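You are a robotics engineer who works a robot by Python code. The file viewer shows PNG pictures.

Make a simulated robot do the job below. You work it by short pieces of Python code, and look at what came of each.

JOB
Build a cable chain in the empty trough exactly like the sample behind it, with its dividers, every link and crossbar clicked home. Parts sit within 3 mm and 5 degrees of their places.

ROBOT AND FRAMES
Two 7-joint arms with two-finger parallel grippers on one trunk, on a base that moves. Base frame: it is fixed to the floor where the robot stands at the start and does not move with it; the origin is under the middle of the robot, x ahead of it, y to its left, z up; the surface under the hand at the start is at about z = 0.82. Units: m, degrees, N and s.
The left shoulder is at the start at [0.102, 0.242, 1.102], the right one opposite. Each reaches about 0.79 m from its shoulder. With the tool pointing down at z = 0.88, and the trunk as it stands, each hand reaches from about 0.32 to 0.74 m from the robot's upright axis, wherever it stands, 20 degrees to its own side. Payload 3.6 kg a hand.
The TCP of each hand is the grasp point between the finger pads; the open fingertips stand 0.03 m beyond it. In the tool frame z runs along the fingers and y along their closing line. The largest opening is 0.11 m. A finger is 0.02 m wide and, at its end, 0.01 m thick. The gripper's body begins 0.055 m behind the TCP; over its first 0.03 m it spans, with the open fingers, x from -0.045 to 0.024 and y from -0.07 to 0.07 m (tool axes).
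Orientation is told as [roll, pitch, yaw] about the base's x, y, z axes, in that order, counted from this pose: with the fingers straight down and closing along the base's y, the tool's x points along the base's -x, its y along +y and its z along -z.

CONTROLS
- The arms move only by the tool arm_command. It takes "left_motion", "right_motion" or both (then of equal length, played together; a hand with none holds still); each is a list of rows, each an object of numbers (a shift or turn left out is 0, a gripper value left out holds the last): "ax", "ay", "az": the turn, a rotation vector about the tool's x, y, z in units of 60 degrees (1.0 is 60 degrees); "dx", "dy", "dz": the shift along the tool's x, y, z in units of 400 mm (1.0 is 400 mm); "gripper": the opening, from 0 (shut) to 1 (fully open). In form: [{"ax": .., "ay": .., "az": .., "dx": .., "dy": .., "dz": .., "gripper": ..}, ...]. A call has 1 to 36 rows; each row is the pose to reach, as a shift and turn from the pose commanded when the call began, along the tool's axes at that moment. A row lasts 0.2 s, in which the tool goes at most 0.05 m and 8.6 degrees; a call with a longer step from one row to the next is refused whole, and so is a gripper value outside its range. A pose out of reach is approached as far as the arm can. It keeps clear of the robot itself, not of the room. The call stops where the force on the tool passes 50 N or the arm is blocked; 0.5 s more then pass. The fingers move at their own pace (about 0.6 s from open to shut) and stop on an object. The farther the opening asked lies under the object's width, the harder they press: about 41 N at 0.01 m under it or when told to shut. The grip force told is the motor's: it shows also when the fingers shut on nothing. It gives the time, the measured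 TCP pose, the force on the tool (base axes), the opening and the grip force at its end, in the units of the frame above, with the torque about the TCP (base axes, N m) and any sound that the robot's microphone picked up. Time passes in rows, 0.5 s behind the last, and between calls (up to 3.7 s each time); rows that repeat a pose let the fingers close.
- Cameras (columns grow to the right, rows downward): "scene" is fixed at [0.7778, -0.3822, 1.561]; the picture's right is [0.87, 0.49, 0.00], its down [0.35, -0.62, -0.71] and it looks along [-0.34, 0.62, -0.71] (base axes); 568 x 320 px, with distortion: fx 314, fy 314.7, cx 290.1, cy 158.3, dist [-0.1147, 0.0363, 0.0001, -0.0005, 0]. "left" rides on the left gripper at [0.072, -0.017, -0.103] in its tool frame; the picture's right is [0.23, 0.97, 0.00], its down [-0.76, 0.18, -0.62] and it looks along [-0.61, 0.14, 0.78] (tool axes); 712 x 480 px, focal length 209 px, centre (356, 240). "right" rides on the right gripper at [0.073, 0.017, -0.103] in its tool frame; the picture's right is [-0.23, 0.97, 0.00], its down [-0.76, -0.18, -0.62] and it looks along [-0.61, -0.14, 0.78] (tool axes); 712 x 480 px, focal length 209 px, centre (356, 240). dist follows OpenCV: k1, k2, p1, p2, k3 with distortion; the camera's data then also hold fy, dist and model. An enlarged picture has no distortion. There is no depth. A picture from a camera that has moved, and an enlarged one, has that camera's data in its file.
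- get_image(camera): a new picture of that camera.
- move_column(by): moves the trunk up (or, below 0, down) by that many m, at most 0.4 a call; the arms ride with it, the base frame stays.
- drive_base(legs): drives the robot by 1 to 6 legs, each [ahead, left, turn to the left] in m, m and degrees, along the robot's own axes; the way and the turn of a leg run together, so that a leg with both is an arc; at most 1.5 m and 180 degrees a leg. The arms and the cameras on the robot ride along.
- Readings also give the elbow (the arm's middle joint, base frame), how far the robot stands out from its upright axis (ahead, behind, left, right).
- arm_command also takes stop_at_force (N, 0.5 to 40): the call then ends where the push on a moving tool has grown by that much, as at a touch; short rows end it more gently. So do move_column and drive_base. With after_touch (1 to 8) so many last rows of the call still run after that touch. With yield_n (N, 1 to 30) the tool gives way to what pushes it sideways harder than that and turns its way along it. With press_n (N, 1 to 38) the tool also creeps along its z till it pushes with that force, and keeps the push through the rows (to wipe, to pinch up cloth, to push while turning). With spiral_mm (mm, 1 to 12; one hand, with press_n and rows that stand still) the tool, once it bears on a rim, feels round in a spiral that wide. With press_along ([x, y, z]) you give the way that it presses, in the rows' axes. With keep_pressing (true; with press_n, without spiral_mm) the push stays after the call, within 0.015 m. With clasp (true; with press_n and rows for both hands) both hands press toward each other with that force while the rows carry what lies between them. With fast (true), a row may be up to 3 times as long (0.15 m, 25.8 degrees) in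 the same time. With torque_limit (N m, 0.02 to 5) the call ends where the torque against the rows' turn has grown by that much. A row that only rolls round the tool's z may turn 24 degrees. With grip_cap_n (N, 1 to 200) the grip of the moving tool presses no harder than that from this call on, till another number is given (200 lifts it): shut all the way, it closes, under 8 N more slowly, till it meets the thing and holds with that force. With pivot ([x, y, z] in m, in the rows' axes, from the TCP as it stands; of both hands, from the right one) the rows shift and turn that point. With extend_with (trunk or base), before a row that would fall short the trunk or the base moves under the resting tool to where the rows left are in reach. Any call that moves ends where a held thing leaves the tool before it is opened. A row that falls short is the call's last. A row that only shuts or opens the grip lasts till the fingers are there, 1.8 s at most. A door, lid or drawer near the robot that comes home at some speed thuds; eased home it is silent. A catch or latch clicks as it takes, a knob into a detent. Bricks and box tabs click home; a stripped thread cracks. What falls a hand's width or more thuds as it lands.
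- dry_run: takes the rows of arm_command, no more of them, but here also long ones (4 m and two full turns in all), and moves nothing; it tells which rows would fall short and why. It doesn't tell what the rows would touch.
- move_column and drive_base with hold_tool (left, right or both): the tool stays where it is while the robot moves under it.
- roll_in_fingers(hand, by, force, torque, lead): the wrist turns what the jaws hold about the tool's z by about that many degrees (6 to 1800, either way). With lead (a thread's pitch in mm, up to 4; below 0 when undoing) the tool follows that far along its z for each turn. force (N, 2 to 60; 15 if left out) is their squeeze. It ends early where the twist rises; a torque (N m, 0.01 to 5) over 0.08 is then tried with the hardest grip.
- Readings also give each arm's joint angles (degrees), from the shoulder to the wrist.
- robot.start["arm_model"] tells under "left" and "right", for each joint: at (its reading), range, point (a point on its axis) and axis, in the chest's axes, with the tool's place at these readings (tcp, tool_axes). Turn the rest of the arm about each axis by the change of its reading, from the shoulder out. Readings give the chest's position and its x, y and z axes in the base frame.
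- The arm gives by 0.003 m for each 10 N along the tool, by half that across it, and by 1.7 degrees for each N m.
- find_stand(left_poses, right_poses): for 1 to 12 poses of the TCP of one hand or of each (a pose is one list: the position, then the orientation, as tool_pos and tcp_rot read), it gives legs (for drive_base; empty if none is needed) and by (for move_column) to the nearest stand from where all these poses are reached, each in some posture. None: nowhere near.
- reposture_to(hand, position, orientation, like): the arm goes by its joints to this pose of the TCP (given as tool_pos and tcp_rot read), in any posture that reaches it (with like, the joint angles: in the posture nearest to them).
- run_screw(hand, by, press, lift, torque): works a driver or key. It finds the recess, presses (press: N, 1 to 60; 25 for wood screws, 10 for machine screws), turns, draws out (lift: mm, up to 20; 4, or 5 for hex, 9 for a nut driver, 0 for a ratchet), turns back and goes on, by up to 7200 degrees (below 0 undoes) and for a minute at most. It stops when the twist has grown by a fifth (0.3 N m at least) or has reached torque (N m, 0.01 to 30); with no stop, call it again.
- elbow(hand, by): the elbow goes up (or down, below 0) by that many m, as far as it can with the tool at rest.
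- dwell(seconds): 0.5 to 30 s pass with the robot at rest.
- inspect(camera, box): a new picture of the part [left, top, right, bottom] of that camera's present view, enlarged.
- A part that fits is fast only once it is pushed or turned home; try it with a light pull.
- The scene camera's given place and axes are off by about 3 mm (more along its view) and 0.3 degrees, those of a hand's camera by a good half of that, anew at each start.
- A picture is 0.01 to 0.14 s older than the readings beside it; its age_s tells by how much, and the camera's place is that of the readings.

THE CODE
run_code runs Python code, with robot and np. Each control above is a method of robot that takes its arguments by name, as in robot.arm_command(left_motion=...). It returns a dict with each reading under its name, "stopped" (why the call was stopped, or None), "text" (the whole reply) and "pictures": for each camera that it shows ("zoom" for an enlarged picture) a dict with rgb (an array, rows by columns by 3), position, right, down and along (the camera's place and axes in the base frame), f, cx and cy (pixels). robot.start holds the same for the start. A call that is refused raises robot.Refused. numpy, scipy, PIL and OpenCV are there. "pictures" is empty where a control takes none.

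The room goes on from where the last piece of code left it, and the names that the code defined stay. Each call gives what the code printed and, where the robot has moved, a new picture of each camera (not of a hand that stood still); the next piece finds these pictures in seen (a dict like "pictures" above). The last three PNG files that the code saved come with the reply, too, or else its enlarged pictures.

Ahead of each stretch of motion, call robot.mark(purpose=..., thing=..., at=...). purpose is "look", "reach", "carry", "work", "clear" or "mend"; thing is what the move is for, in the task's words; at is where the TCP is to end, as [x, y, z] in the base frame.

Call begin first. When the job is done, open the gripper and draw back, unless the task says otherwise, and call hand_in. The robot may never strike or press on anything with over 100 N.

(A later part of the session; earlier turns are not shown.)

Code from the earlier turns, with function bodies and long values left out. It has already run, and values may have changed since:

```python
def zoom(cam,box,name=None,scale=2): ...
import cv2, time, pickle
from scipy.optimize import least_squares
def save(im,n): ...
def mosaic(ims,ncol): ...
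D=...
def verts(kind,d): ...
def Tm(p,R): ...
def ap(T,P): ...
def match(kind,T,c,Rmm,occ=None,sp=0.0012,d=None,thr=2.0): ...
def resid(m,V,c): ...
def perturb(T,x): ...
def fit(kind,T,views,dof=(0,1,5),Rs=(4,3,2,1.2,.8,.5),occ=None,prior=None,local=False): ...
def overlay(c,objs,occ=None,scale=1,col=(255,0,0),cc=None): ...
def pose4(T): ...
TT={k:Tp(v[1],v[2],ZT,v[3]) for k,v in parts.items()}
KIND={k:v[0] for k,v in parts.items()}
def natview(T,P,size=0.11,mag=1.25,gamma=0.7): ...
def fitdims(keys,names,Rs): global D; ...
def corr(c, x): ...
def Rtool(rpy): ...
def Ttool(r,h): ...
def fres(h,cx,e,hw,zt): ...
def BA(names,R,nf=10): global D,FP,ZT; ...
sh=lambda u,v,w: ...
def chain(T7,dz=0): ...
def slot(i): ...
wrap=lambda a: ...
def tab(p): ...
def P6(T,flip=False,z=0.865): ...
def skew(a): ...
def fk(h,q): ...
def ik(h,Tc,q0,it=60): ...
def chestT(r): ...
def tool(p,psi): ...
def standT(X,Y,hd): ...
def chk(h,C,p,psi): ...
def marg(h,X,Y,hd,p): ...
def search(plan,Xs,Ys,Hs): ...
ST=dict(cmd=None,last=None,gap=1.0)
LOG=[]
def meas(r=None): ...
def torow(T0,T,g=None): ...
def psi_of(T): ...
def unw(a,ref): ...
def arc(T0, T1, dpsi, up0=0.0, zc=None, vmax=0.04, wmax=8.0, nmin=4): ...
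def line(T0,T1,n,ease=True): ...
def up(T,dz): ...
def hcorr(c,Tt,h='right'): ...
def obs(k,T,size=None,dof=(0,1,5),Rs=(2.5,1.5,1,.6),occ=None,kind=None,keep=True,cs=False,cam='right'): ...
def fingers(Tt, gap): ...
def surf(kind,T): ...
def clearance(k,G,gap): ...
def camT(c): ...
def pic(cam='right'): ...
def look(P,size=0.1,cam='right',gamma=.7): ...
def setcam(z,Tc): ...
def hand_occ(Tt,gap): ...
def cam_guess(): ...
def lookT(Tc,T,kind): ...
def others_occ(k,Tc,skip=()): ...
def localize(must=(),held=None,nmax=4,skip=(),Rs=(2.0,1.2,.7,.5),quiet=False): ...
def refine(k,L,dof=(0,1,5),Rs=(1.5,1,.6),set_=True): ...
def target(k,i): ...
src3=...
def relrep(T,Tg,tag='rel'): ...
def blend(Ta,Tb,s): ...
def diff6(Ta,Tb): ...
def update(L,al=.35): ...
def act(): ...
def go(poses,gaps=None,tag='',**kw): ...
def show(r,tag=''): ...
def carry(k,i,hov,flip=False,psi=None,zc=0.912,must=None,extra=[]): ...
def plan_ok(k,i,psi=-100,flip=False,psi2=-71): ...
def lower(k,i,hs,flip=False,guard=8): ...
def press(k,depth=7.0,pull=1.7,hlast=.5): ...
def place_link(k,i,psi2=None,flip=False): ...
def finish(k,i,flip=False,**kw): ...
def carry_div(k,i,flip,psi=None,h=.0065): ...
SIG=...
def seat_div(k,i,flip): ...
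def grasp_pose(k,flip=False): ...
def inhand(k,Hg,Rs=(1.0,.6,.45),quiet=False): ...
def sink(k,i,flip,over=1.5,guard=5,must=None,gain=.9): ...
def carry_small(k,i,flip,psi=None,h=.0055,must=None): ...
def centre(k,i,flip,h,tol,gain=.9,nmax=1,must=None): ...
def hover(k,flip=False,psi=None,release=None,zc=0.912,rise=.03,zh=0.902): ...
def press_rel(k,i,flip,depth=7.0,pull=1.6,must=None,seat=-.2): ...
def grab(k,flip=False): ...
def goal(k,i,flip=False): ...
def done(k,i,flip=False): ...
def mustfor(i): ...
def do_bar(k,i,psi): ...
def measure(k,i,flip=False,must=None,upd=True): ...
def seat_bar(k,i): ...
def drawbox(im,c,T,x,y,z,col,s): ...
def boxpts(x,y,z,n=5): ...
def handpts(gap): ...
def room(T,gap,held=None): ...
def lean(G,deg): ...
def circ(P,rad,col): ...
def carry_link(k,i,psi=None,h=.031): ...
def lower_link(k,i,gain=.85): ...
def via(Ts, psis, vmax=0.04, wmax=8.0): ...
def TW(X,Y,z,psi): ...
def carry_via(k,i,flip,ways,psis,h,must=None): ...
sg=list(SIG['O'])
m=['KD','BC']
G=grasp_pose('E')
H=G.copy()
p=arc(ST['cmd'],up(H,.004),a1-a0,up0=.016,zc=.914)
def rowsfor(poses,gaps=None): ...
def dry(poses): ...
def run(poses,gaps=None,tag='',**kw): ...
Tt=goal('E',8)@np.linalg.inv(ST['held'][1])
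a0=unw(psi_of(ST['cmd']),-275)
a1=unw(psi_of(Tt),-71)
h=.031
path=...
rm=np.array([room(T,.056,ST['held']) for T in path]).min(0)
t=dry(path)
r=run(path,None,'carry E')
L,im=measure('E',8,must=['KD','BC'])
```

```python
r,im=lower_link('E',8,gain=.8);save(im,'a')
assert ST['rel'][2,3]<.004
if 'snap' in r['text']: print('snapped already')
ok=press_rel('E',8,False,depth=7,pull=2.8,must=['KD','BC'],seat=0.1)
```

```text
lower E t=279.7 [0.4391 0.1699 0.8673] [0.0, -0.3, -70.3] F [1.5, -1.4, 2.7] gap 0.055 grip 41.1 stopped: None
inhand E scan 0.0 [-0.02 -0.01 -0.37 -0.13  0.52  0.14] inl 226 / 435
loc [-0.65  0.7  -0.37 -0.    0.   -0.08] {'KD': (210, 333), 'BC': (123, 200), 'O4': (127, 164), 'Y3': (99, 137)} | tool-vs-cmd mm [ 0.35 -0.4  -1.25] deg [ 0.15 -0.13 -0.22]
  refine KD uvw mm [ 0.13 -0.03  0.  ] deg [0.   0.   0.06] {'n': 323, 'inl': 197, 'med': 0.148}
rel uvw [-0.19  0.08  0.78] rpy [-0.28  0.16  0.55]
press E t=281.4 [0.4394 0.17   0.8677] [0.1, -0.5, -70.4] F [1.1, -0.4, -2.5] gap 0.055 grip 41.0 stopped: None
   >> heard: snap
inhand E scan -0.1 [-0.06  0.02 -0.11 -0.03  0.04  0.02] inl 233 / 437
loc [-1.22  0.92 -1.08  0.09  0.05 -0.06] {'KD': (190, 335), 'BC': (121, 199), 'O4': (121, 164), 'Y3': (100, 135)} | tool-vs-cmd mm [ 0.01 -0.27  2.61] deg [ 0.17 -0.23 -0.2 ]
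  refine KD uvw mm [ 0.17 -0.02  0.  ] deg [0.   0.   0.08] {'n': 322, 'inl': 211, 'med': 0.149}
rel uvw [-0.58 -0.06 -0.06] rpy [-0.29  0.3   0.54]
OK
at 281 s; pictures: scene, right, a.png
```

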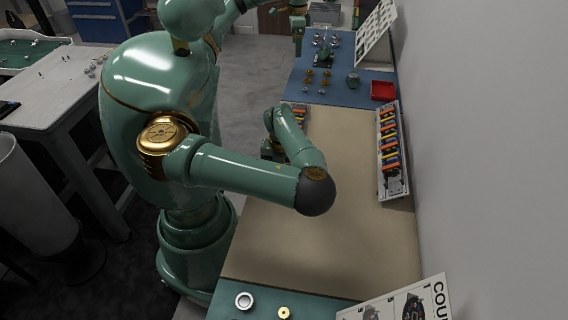

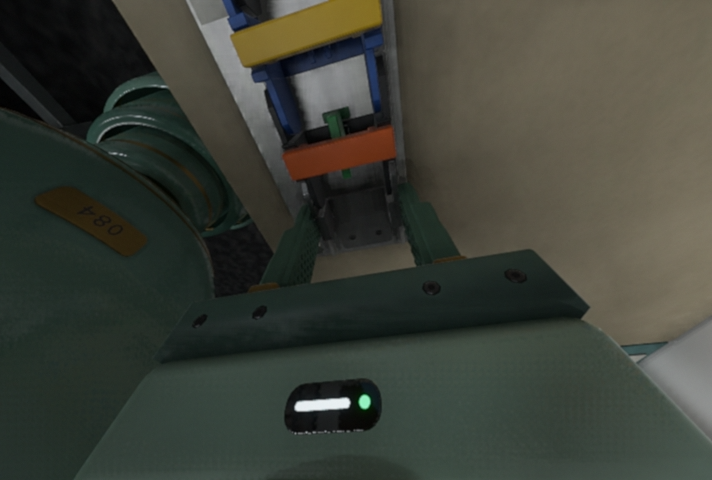

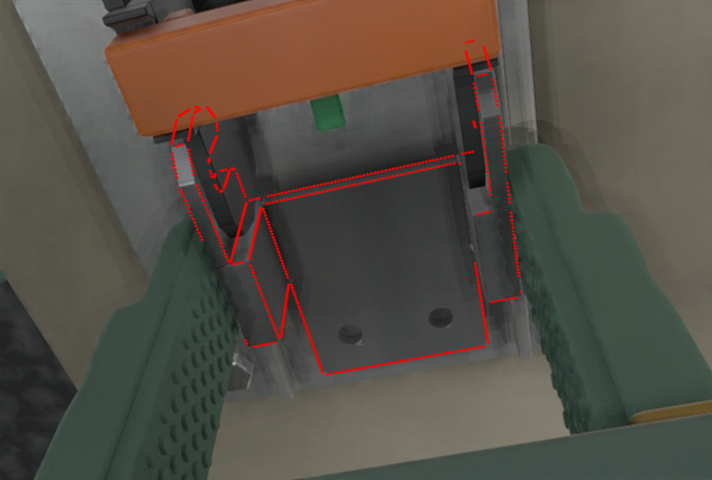

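```python
done('E',8);T0=ST['cmd'].copy();a0=unw(psi_of(T0),-71);Tend=TW(.60,.03,1.02,-85)
path=via([T0,up(T0,.035),TW(.52,.02,.97,-76),Tend],[a0,a0,-76,-85]);t=dry(path);assert t.startswith('every row'),t
robot.mark(purpose='clear',thing='end bracket',at=[float(v) for v in Tend[:3,3]])
r=run([T0],[.074],'open');ST['held']=None
n=len(path);r=run(path+[Tend],[.074+(.11-.074)*np.clip((i-1)/3,0,1) for i in range(n+1)],'draw back')
zl=zoom('left',[0,0,360,190]);save(cv2.resize((255*(zl['rgb']/255.)**.75).astype(np.uint8),None,fx=1.8,fy=1.8,interpolation=cv2.INTER_CUBIC),'a')
zs=zoom('scene',[255,92,420,205],'b',2.2)
```

```text
open t=282.0 [0.4386 0.1707 0.8678] [0.2, -0.2, -70.4] F [0.1, -0.3, 0.0] gap 0.0743 grip 0.0 stopped: None
draw back t=284.1 [0.5596 0.2246 1.0213] [-0.3, 0.0, -84.9] F [-0.1, 0.0, 0.1] gap 0.1098 grip 0.0 stopped: None
at 284 s; pictures: scene, right, a.png, b.png
```

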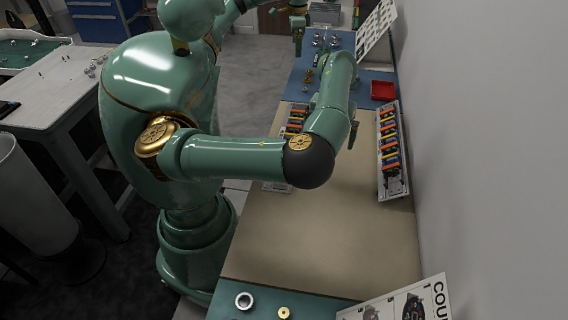

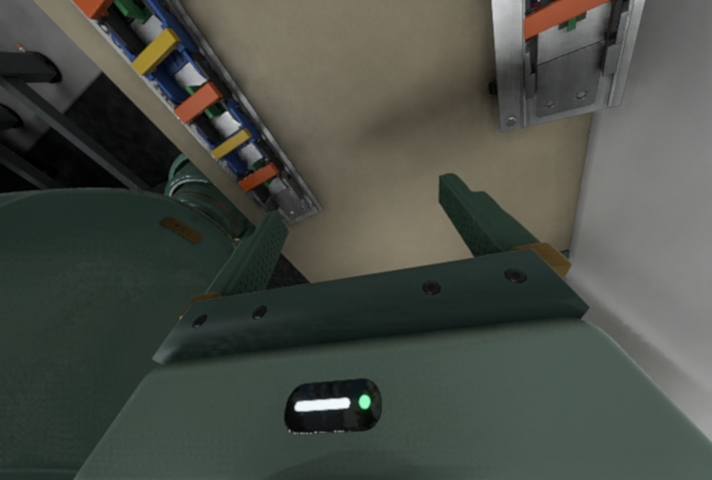

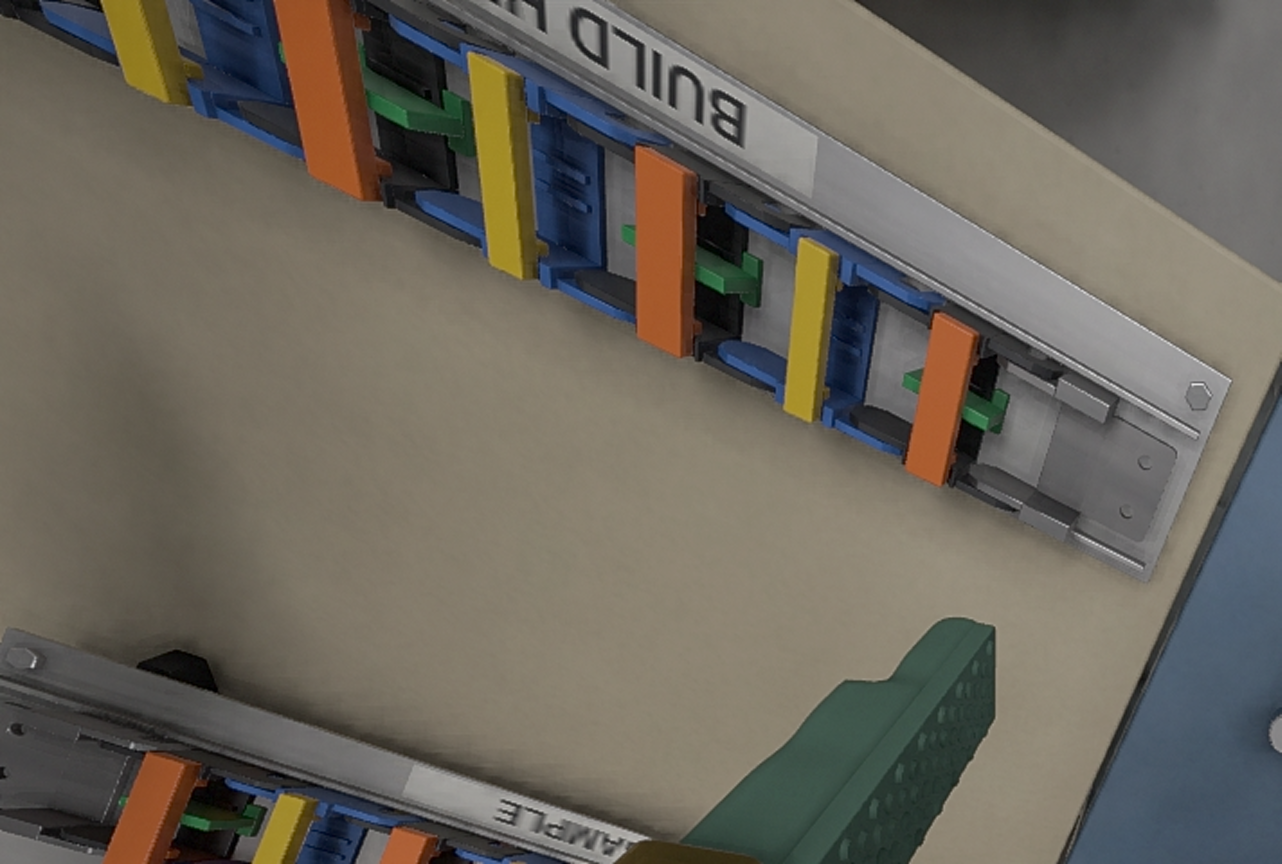

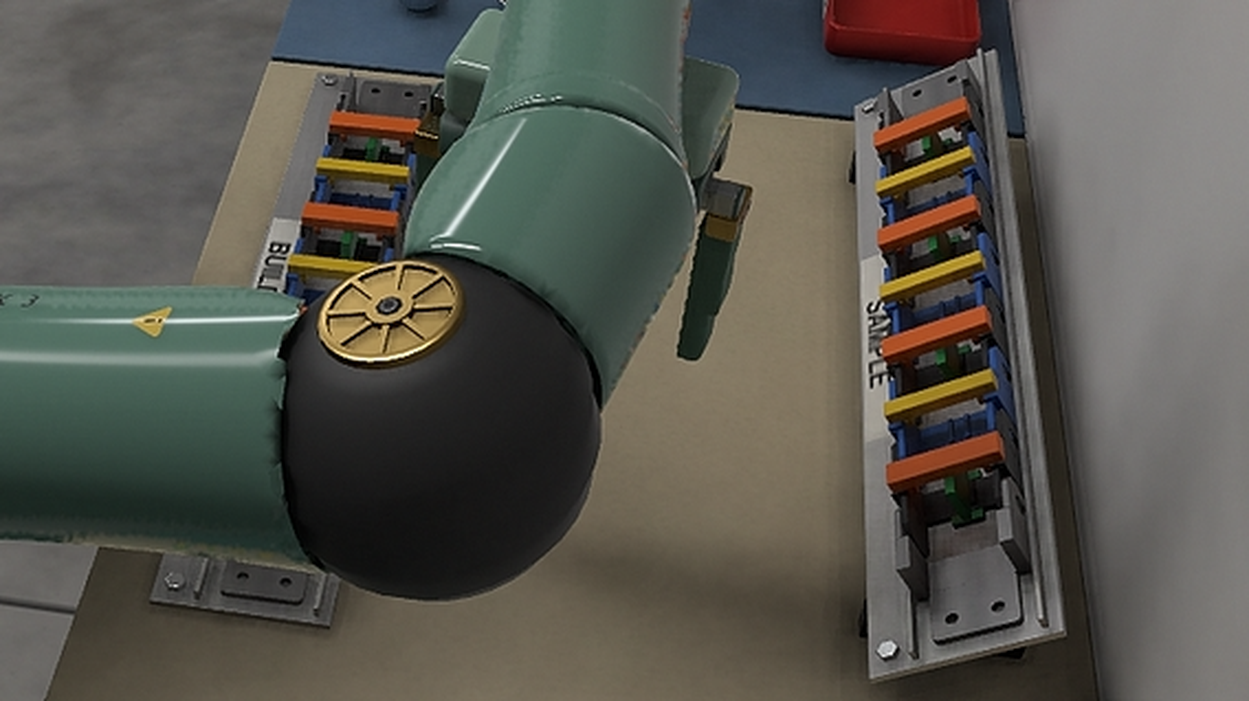

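```python
L=localize(must=['KD','BC','KC','BB'],nmax=4,Rs=(2.5,1.5,.8,.5))
ims=[]
for k in('BB','Y2','KC','D3','O3','BC','Y3','KD','D4','O4','E'):
    T,im=refine(k,L,set_=False,dof=(0,1,5),Rs=(1.5,.8,.5))
T,im=refine('O4',L,set_=False,dof=(0,1,2),Rs=(1,.6))
z=setcam(look(ap(camT(pic())@np.linalg.inv(L['Tc']),TT['KD'][:3,3]+[0,0,.015]),.14),L['Tc']);save(cv2.resize(z['rgb'],None,fx=1.6,fy=1.6,interpolation=cv2.INTER_CUBIC),'a')
print('left camera')
ST['last']['pictures'].pop('left',None);Tl=Ttool(ST['last'],'left')
ks=['F','KA','BA','KB','BB'];Zl={k:hcorr(look(TT[k][:3,3]+[0,0,.012],.1,cam='left'),Tl,'left') for k in ks};Tc=camT(Zl['F']);Tc0=Tc.copy()
for R in(3,2,1.2,.7):
    ms={k:match(KIND[k],TT[k],setcam(Zl[k],Tc),R,others_occ(k,Tc)) for k in ks};x0=diff6(Tc,Tc0)
    f=lambda d:np.concatenate([(x0+d)/np.array([2,2,2,.2,.2,.2])*.3]+[resid(m,ap(TT[k],verts(KIND[k],D)),setcam(Zl[k],perturb(Tc0,x0+d)))*m['w'] for k,m in ms.items()])
    Tc=perturb(Tc0,x0+least_squares(f,np.zeros(6),loss='cauchy',f_scale=R/4).x)
for k in('F','KA','D1','O1','BA','Y1','KB','D2','O2','BB','Y2'):
    z=setcam(look(TT[k][:3,3]+[0,0,.012],.09,cam='left'),Tc);T,info=fit(KIND[k],TT[k],[z],Rs=(1.5,.8,.5),occ=others_occ(k,Tc));e=np.linalg.inv(TT[k])@T
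    print(k,(e[:2,3]*1000).round(2),np.degrees(np.arctan2(e[1,0],e[0,0])).round(2),info)
print([t for t,r_ in LOG if 'snap' in r_['text']]);print(set(l for t,r_ in LOG for l in r_['text'].split('\n') if 'heard' in l))
```

```text
loc [ 0.13  0.33  0.04  0.15 -0.03  0.  ] {'O3': (61, 173), 'O4': (92, 165), 'Y3': (59, 65)} | tool-vs-cmd mm [ 0.26  1.81 -0.66] deg [ 0.25  0.21 -0.17]
  refine BB uvw mm [-0.14 -1.17  0.  ] deg [0.   0.   0.14] {'n': 474, 'inl': 219, 'med': 0.273}
  refine Y2 uvw mm [0.15 0.9  0.  ] deg [ 0.    0.   -0.23] {'n': 155, 'inl': 84, 'med': 0.222}
  refine KC uvw mm [-0.21 -1.23  0.  ] deg [ 0.    0.   -0.25] {'n': 425, 'inl': 200, 'med': 0.261}
  refine D3 uvw mm [-0.18  1.67  0.  ] deg [ 0.    0.   -0.27] {'n': 111, 'inl': 88, 'med': 0.094}
  refine O3 uvw mm [0.18 0.29 0.  ] deg [ 0.    0.   -0.44] {'n': 165, 'inl': 91, 'med': 0.208}
  refine BC uvw mm [-0.15 -1.09  0.  ] deg [0.   0.   0.11] {'n': 476, 'inl': 294, 'med': 0.196}
  refine Y3 uvw mm [-0.07 -0.05  0.  ] deg [0.  0.  0.1] {'n': 61, 'inl': 56, 'med': 0.044}
  refine KD uvw mm [ 0.01 -1.13  0.  ] deg [0.   0.   0.06] {'n': 397, 'inl': 232, 'med': 0.192}
  refine D4 uvw mm [0.47 1.4  0.  ] deg [0.   0.   0.12] {'n': 79, 'inl': 71, 'med': 0.048}
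  refine O4 uvw mm [ 0.01 -0.02  0.  ] deg [0.   0.   0.27] {'n': 166, 'inl': 94, 'med': 0.143}
  refine E uvw mm [ 0.06 -1.14  0.  ] deg [0.   0.   0.49] {'n': 451, 'inl': 266, 'med': 0.176}
  refine O4 uvw mm [-0.71  3.83  6.16] deg [0. 0. 0.] {'n': 178, 'inl': 146, 'med': 0.062}
left camera
F [ 0.05 -0.03] -0.03 {'n': 368, 'inl': 306, 'med': 0.086}
KA [0.14 0.  ] 0.15 {'n': 453, 'inl': 293, 'med': 0.136}
D1 [-0.42 -0.09] -0.32 {'n': 130, 'inl': 105, 'med': 0.07}
O1 [0.05 0.26] 0.2 {'n': 169, 'inl': 148, 'med': 0.093}
BA [-0.01 -0.03] -0.0 {'n': 502, 'inl': 380, 'med': 0.081}
Y1 [0.15 0.03] 0.4 {'n': 158, 'inl': 131, 'med': 0.092}
KB [-0.03  0.01] 0.02 {'n': 407, 'inl': 198, 'med': 0.26}
D2 [-0.34 -0.22] -0.04 {'n': 120, 'inl': 97, 'med': 0.097}
O2 [ 0.26 -0.1 ] -0.02 {'n': 168, 'inl': 138, 'med': 0.113}
BB [-0.    0.01] 0.03 {'n': 517, 'inl': 349, 'med': 0.146}
Y2 [ 0.3  -0.18] 0.02 {'n': 173, 'inl': 85, 'med': 0.275}
['press', 'press BA', 'press KB', 'press BB', 'press KC', 'press BC', 'press O1', 'sink Y1', 'press O2', 'press Y2', 'press O3', 'press Y3', 'press KD', 'sink O4', 'press E']
{'heard: snap'}
at 284 s; pictures: a.png
```

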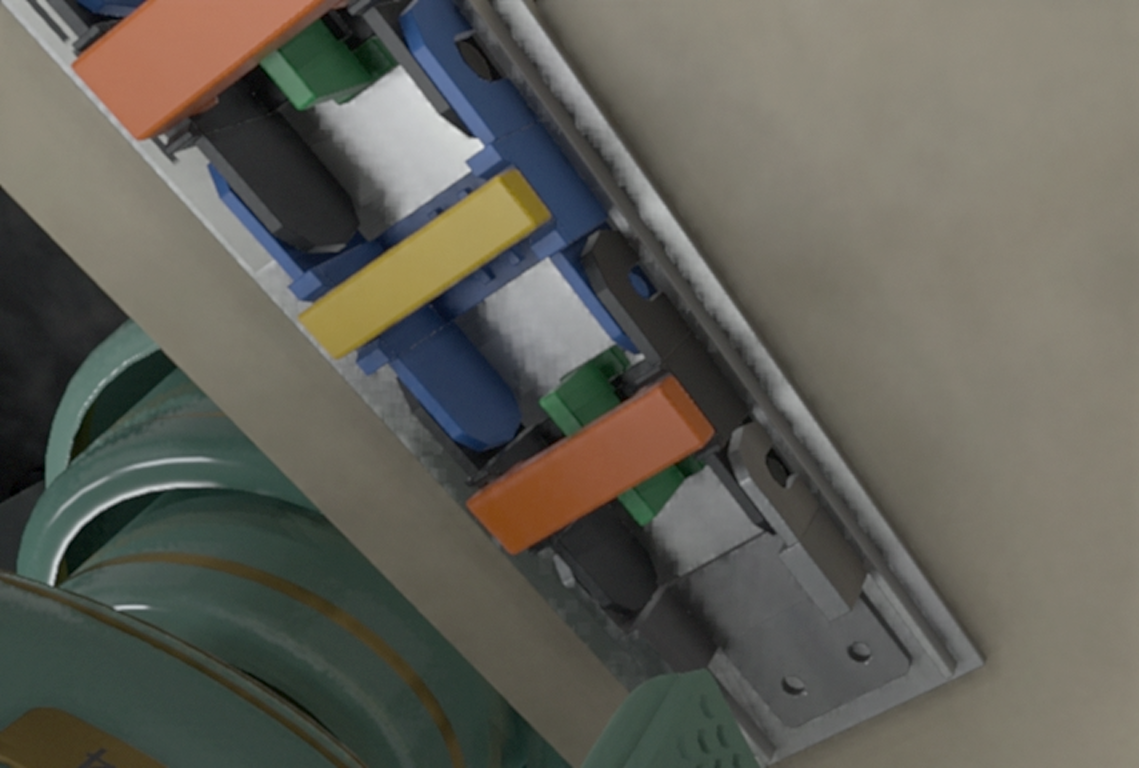

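```python
s_=src3[src3.index('def localize'):src3.index('def refine')].replace('dd>.33','dd>.45');exec(s_)
L=localize(must=['KD','BC','KC','BB','E'],nmax=5,Rs=(2.5,1.5,.8,.5))
ims=[]
for k in('BB','Y2','KC','D3','O3','BC','Y3','KD','D4','O4','E'):
    T,im=refine(k,L,set_=False,dof=(0,1,5),Rs=(1.0,.6))
    if k in('O3','Y3','O4'): ims.append(overlay(L['Z'][k],[(KIND[k],TT[k])],L['hocc'])[:, 56:656])
save(mosaic(ims,3),'a')
```

```text
loc [-0.12  0.7   0.19  0.06  0.1   0.03] {'KD': (216, 396), 'KC': (209, 422), 'E': (256, 456), 'BC': (322, 474), 'BB': (222, 464)} | tool-vs-cmd mm [ 0.51  1.39 -0.95] deg [ 0.39  0.13 -0.2 ]
  refine BB uvw mm [ 0.12 -0.03  0.  ] deg [0.   0.   0.08] {'n': 464, 'inl': 251, 'med': 0.201}
  refine Y2 uvw mm [-0.16 -0.09  0.  ] deg [ 0.    0.   -0.15] {'n': 161, 'inl': 77, 'med': 0.262}
  refine KC uvw mm [ 0.04 -0.06  0.  ] deg [ 0.    0.   -0.28] {'n': 413, 'inl': 226, 'med': 0.219}
  refine D3 uvw mm [-0.45  0.37  0.  ] deg [ 0.    0.   -0.67] {'n': 114, 'inl': 91, 'med': 0.096}
  refine O3 uvw mm [-0.07  0.05  0.  ] deg [ 0.    0.   -0.56] {'n': 171, 'inl': 88, 'med': 0.242}
  refine BC uvw mm [-0.    0.11  0.  ] deg [0.   0.   0.06] {'n': 474, 'inl': 343, 'med': 0.136}
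  refine Y3 uvw mm [-0.24 -0.15  0.  ] deg [0.   0.   0.12] {'n': 55, 'inl': 45, 'med': 0.043}
  refine KD uvw mm [ 0.09 -0.05  0.  ] deg [0.   0.   0.16] {'n': 393, 'inl': 233, 'med': 0.196}
  refine D4 uvw mm [0.48 0.1  0.  ] deg [0.   0.   0.39] {'n': 87, 'inl': 82, 'med': 0.075}
  refine O4 uvw mm [-0.08 -0.15  0.  ] deg [0.   0.   0.23] {'n': 167, 'inl': 101, 'med': 0.143}
  refine E uvw mm [-0.04 -0.06  0.  ] deg [0.   0.   0.45] {'n': 457, 'inl': 306, 'med': 0.141}
at 284 s; pictures: a.png
```

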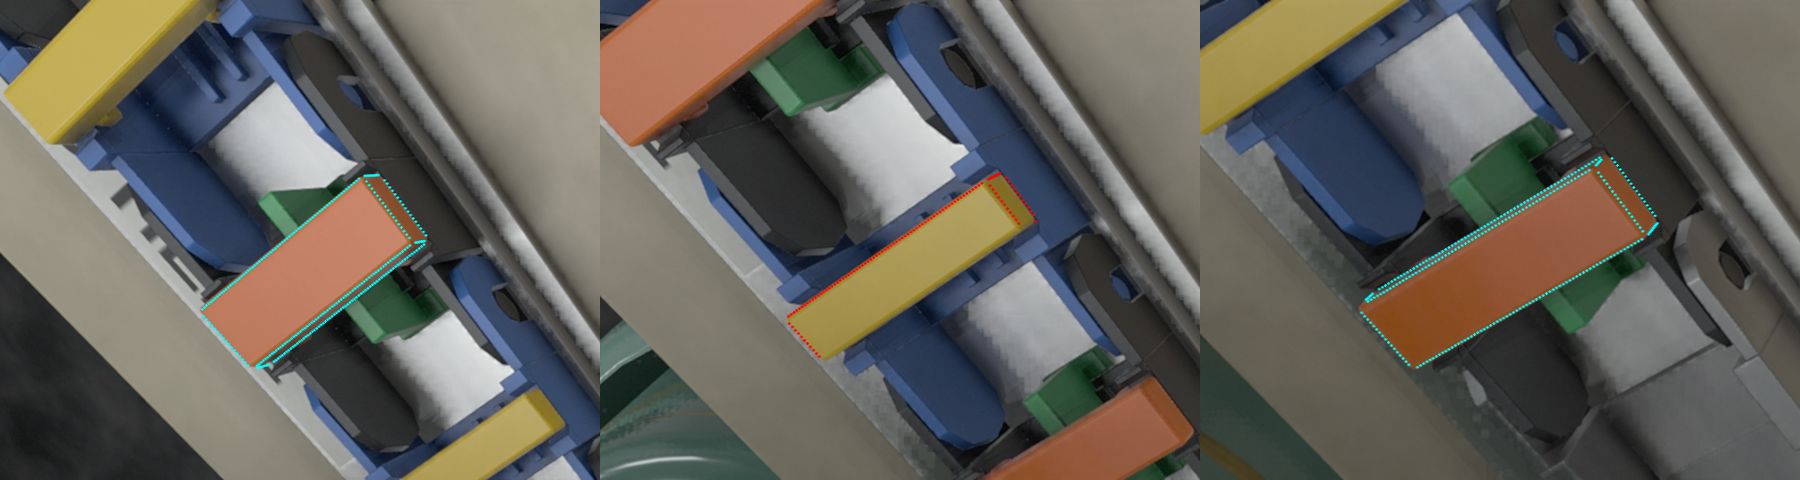

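Request:
hand_in()

```text
Handed in.
```

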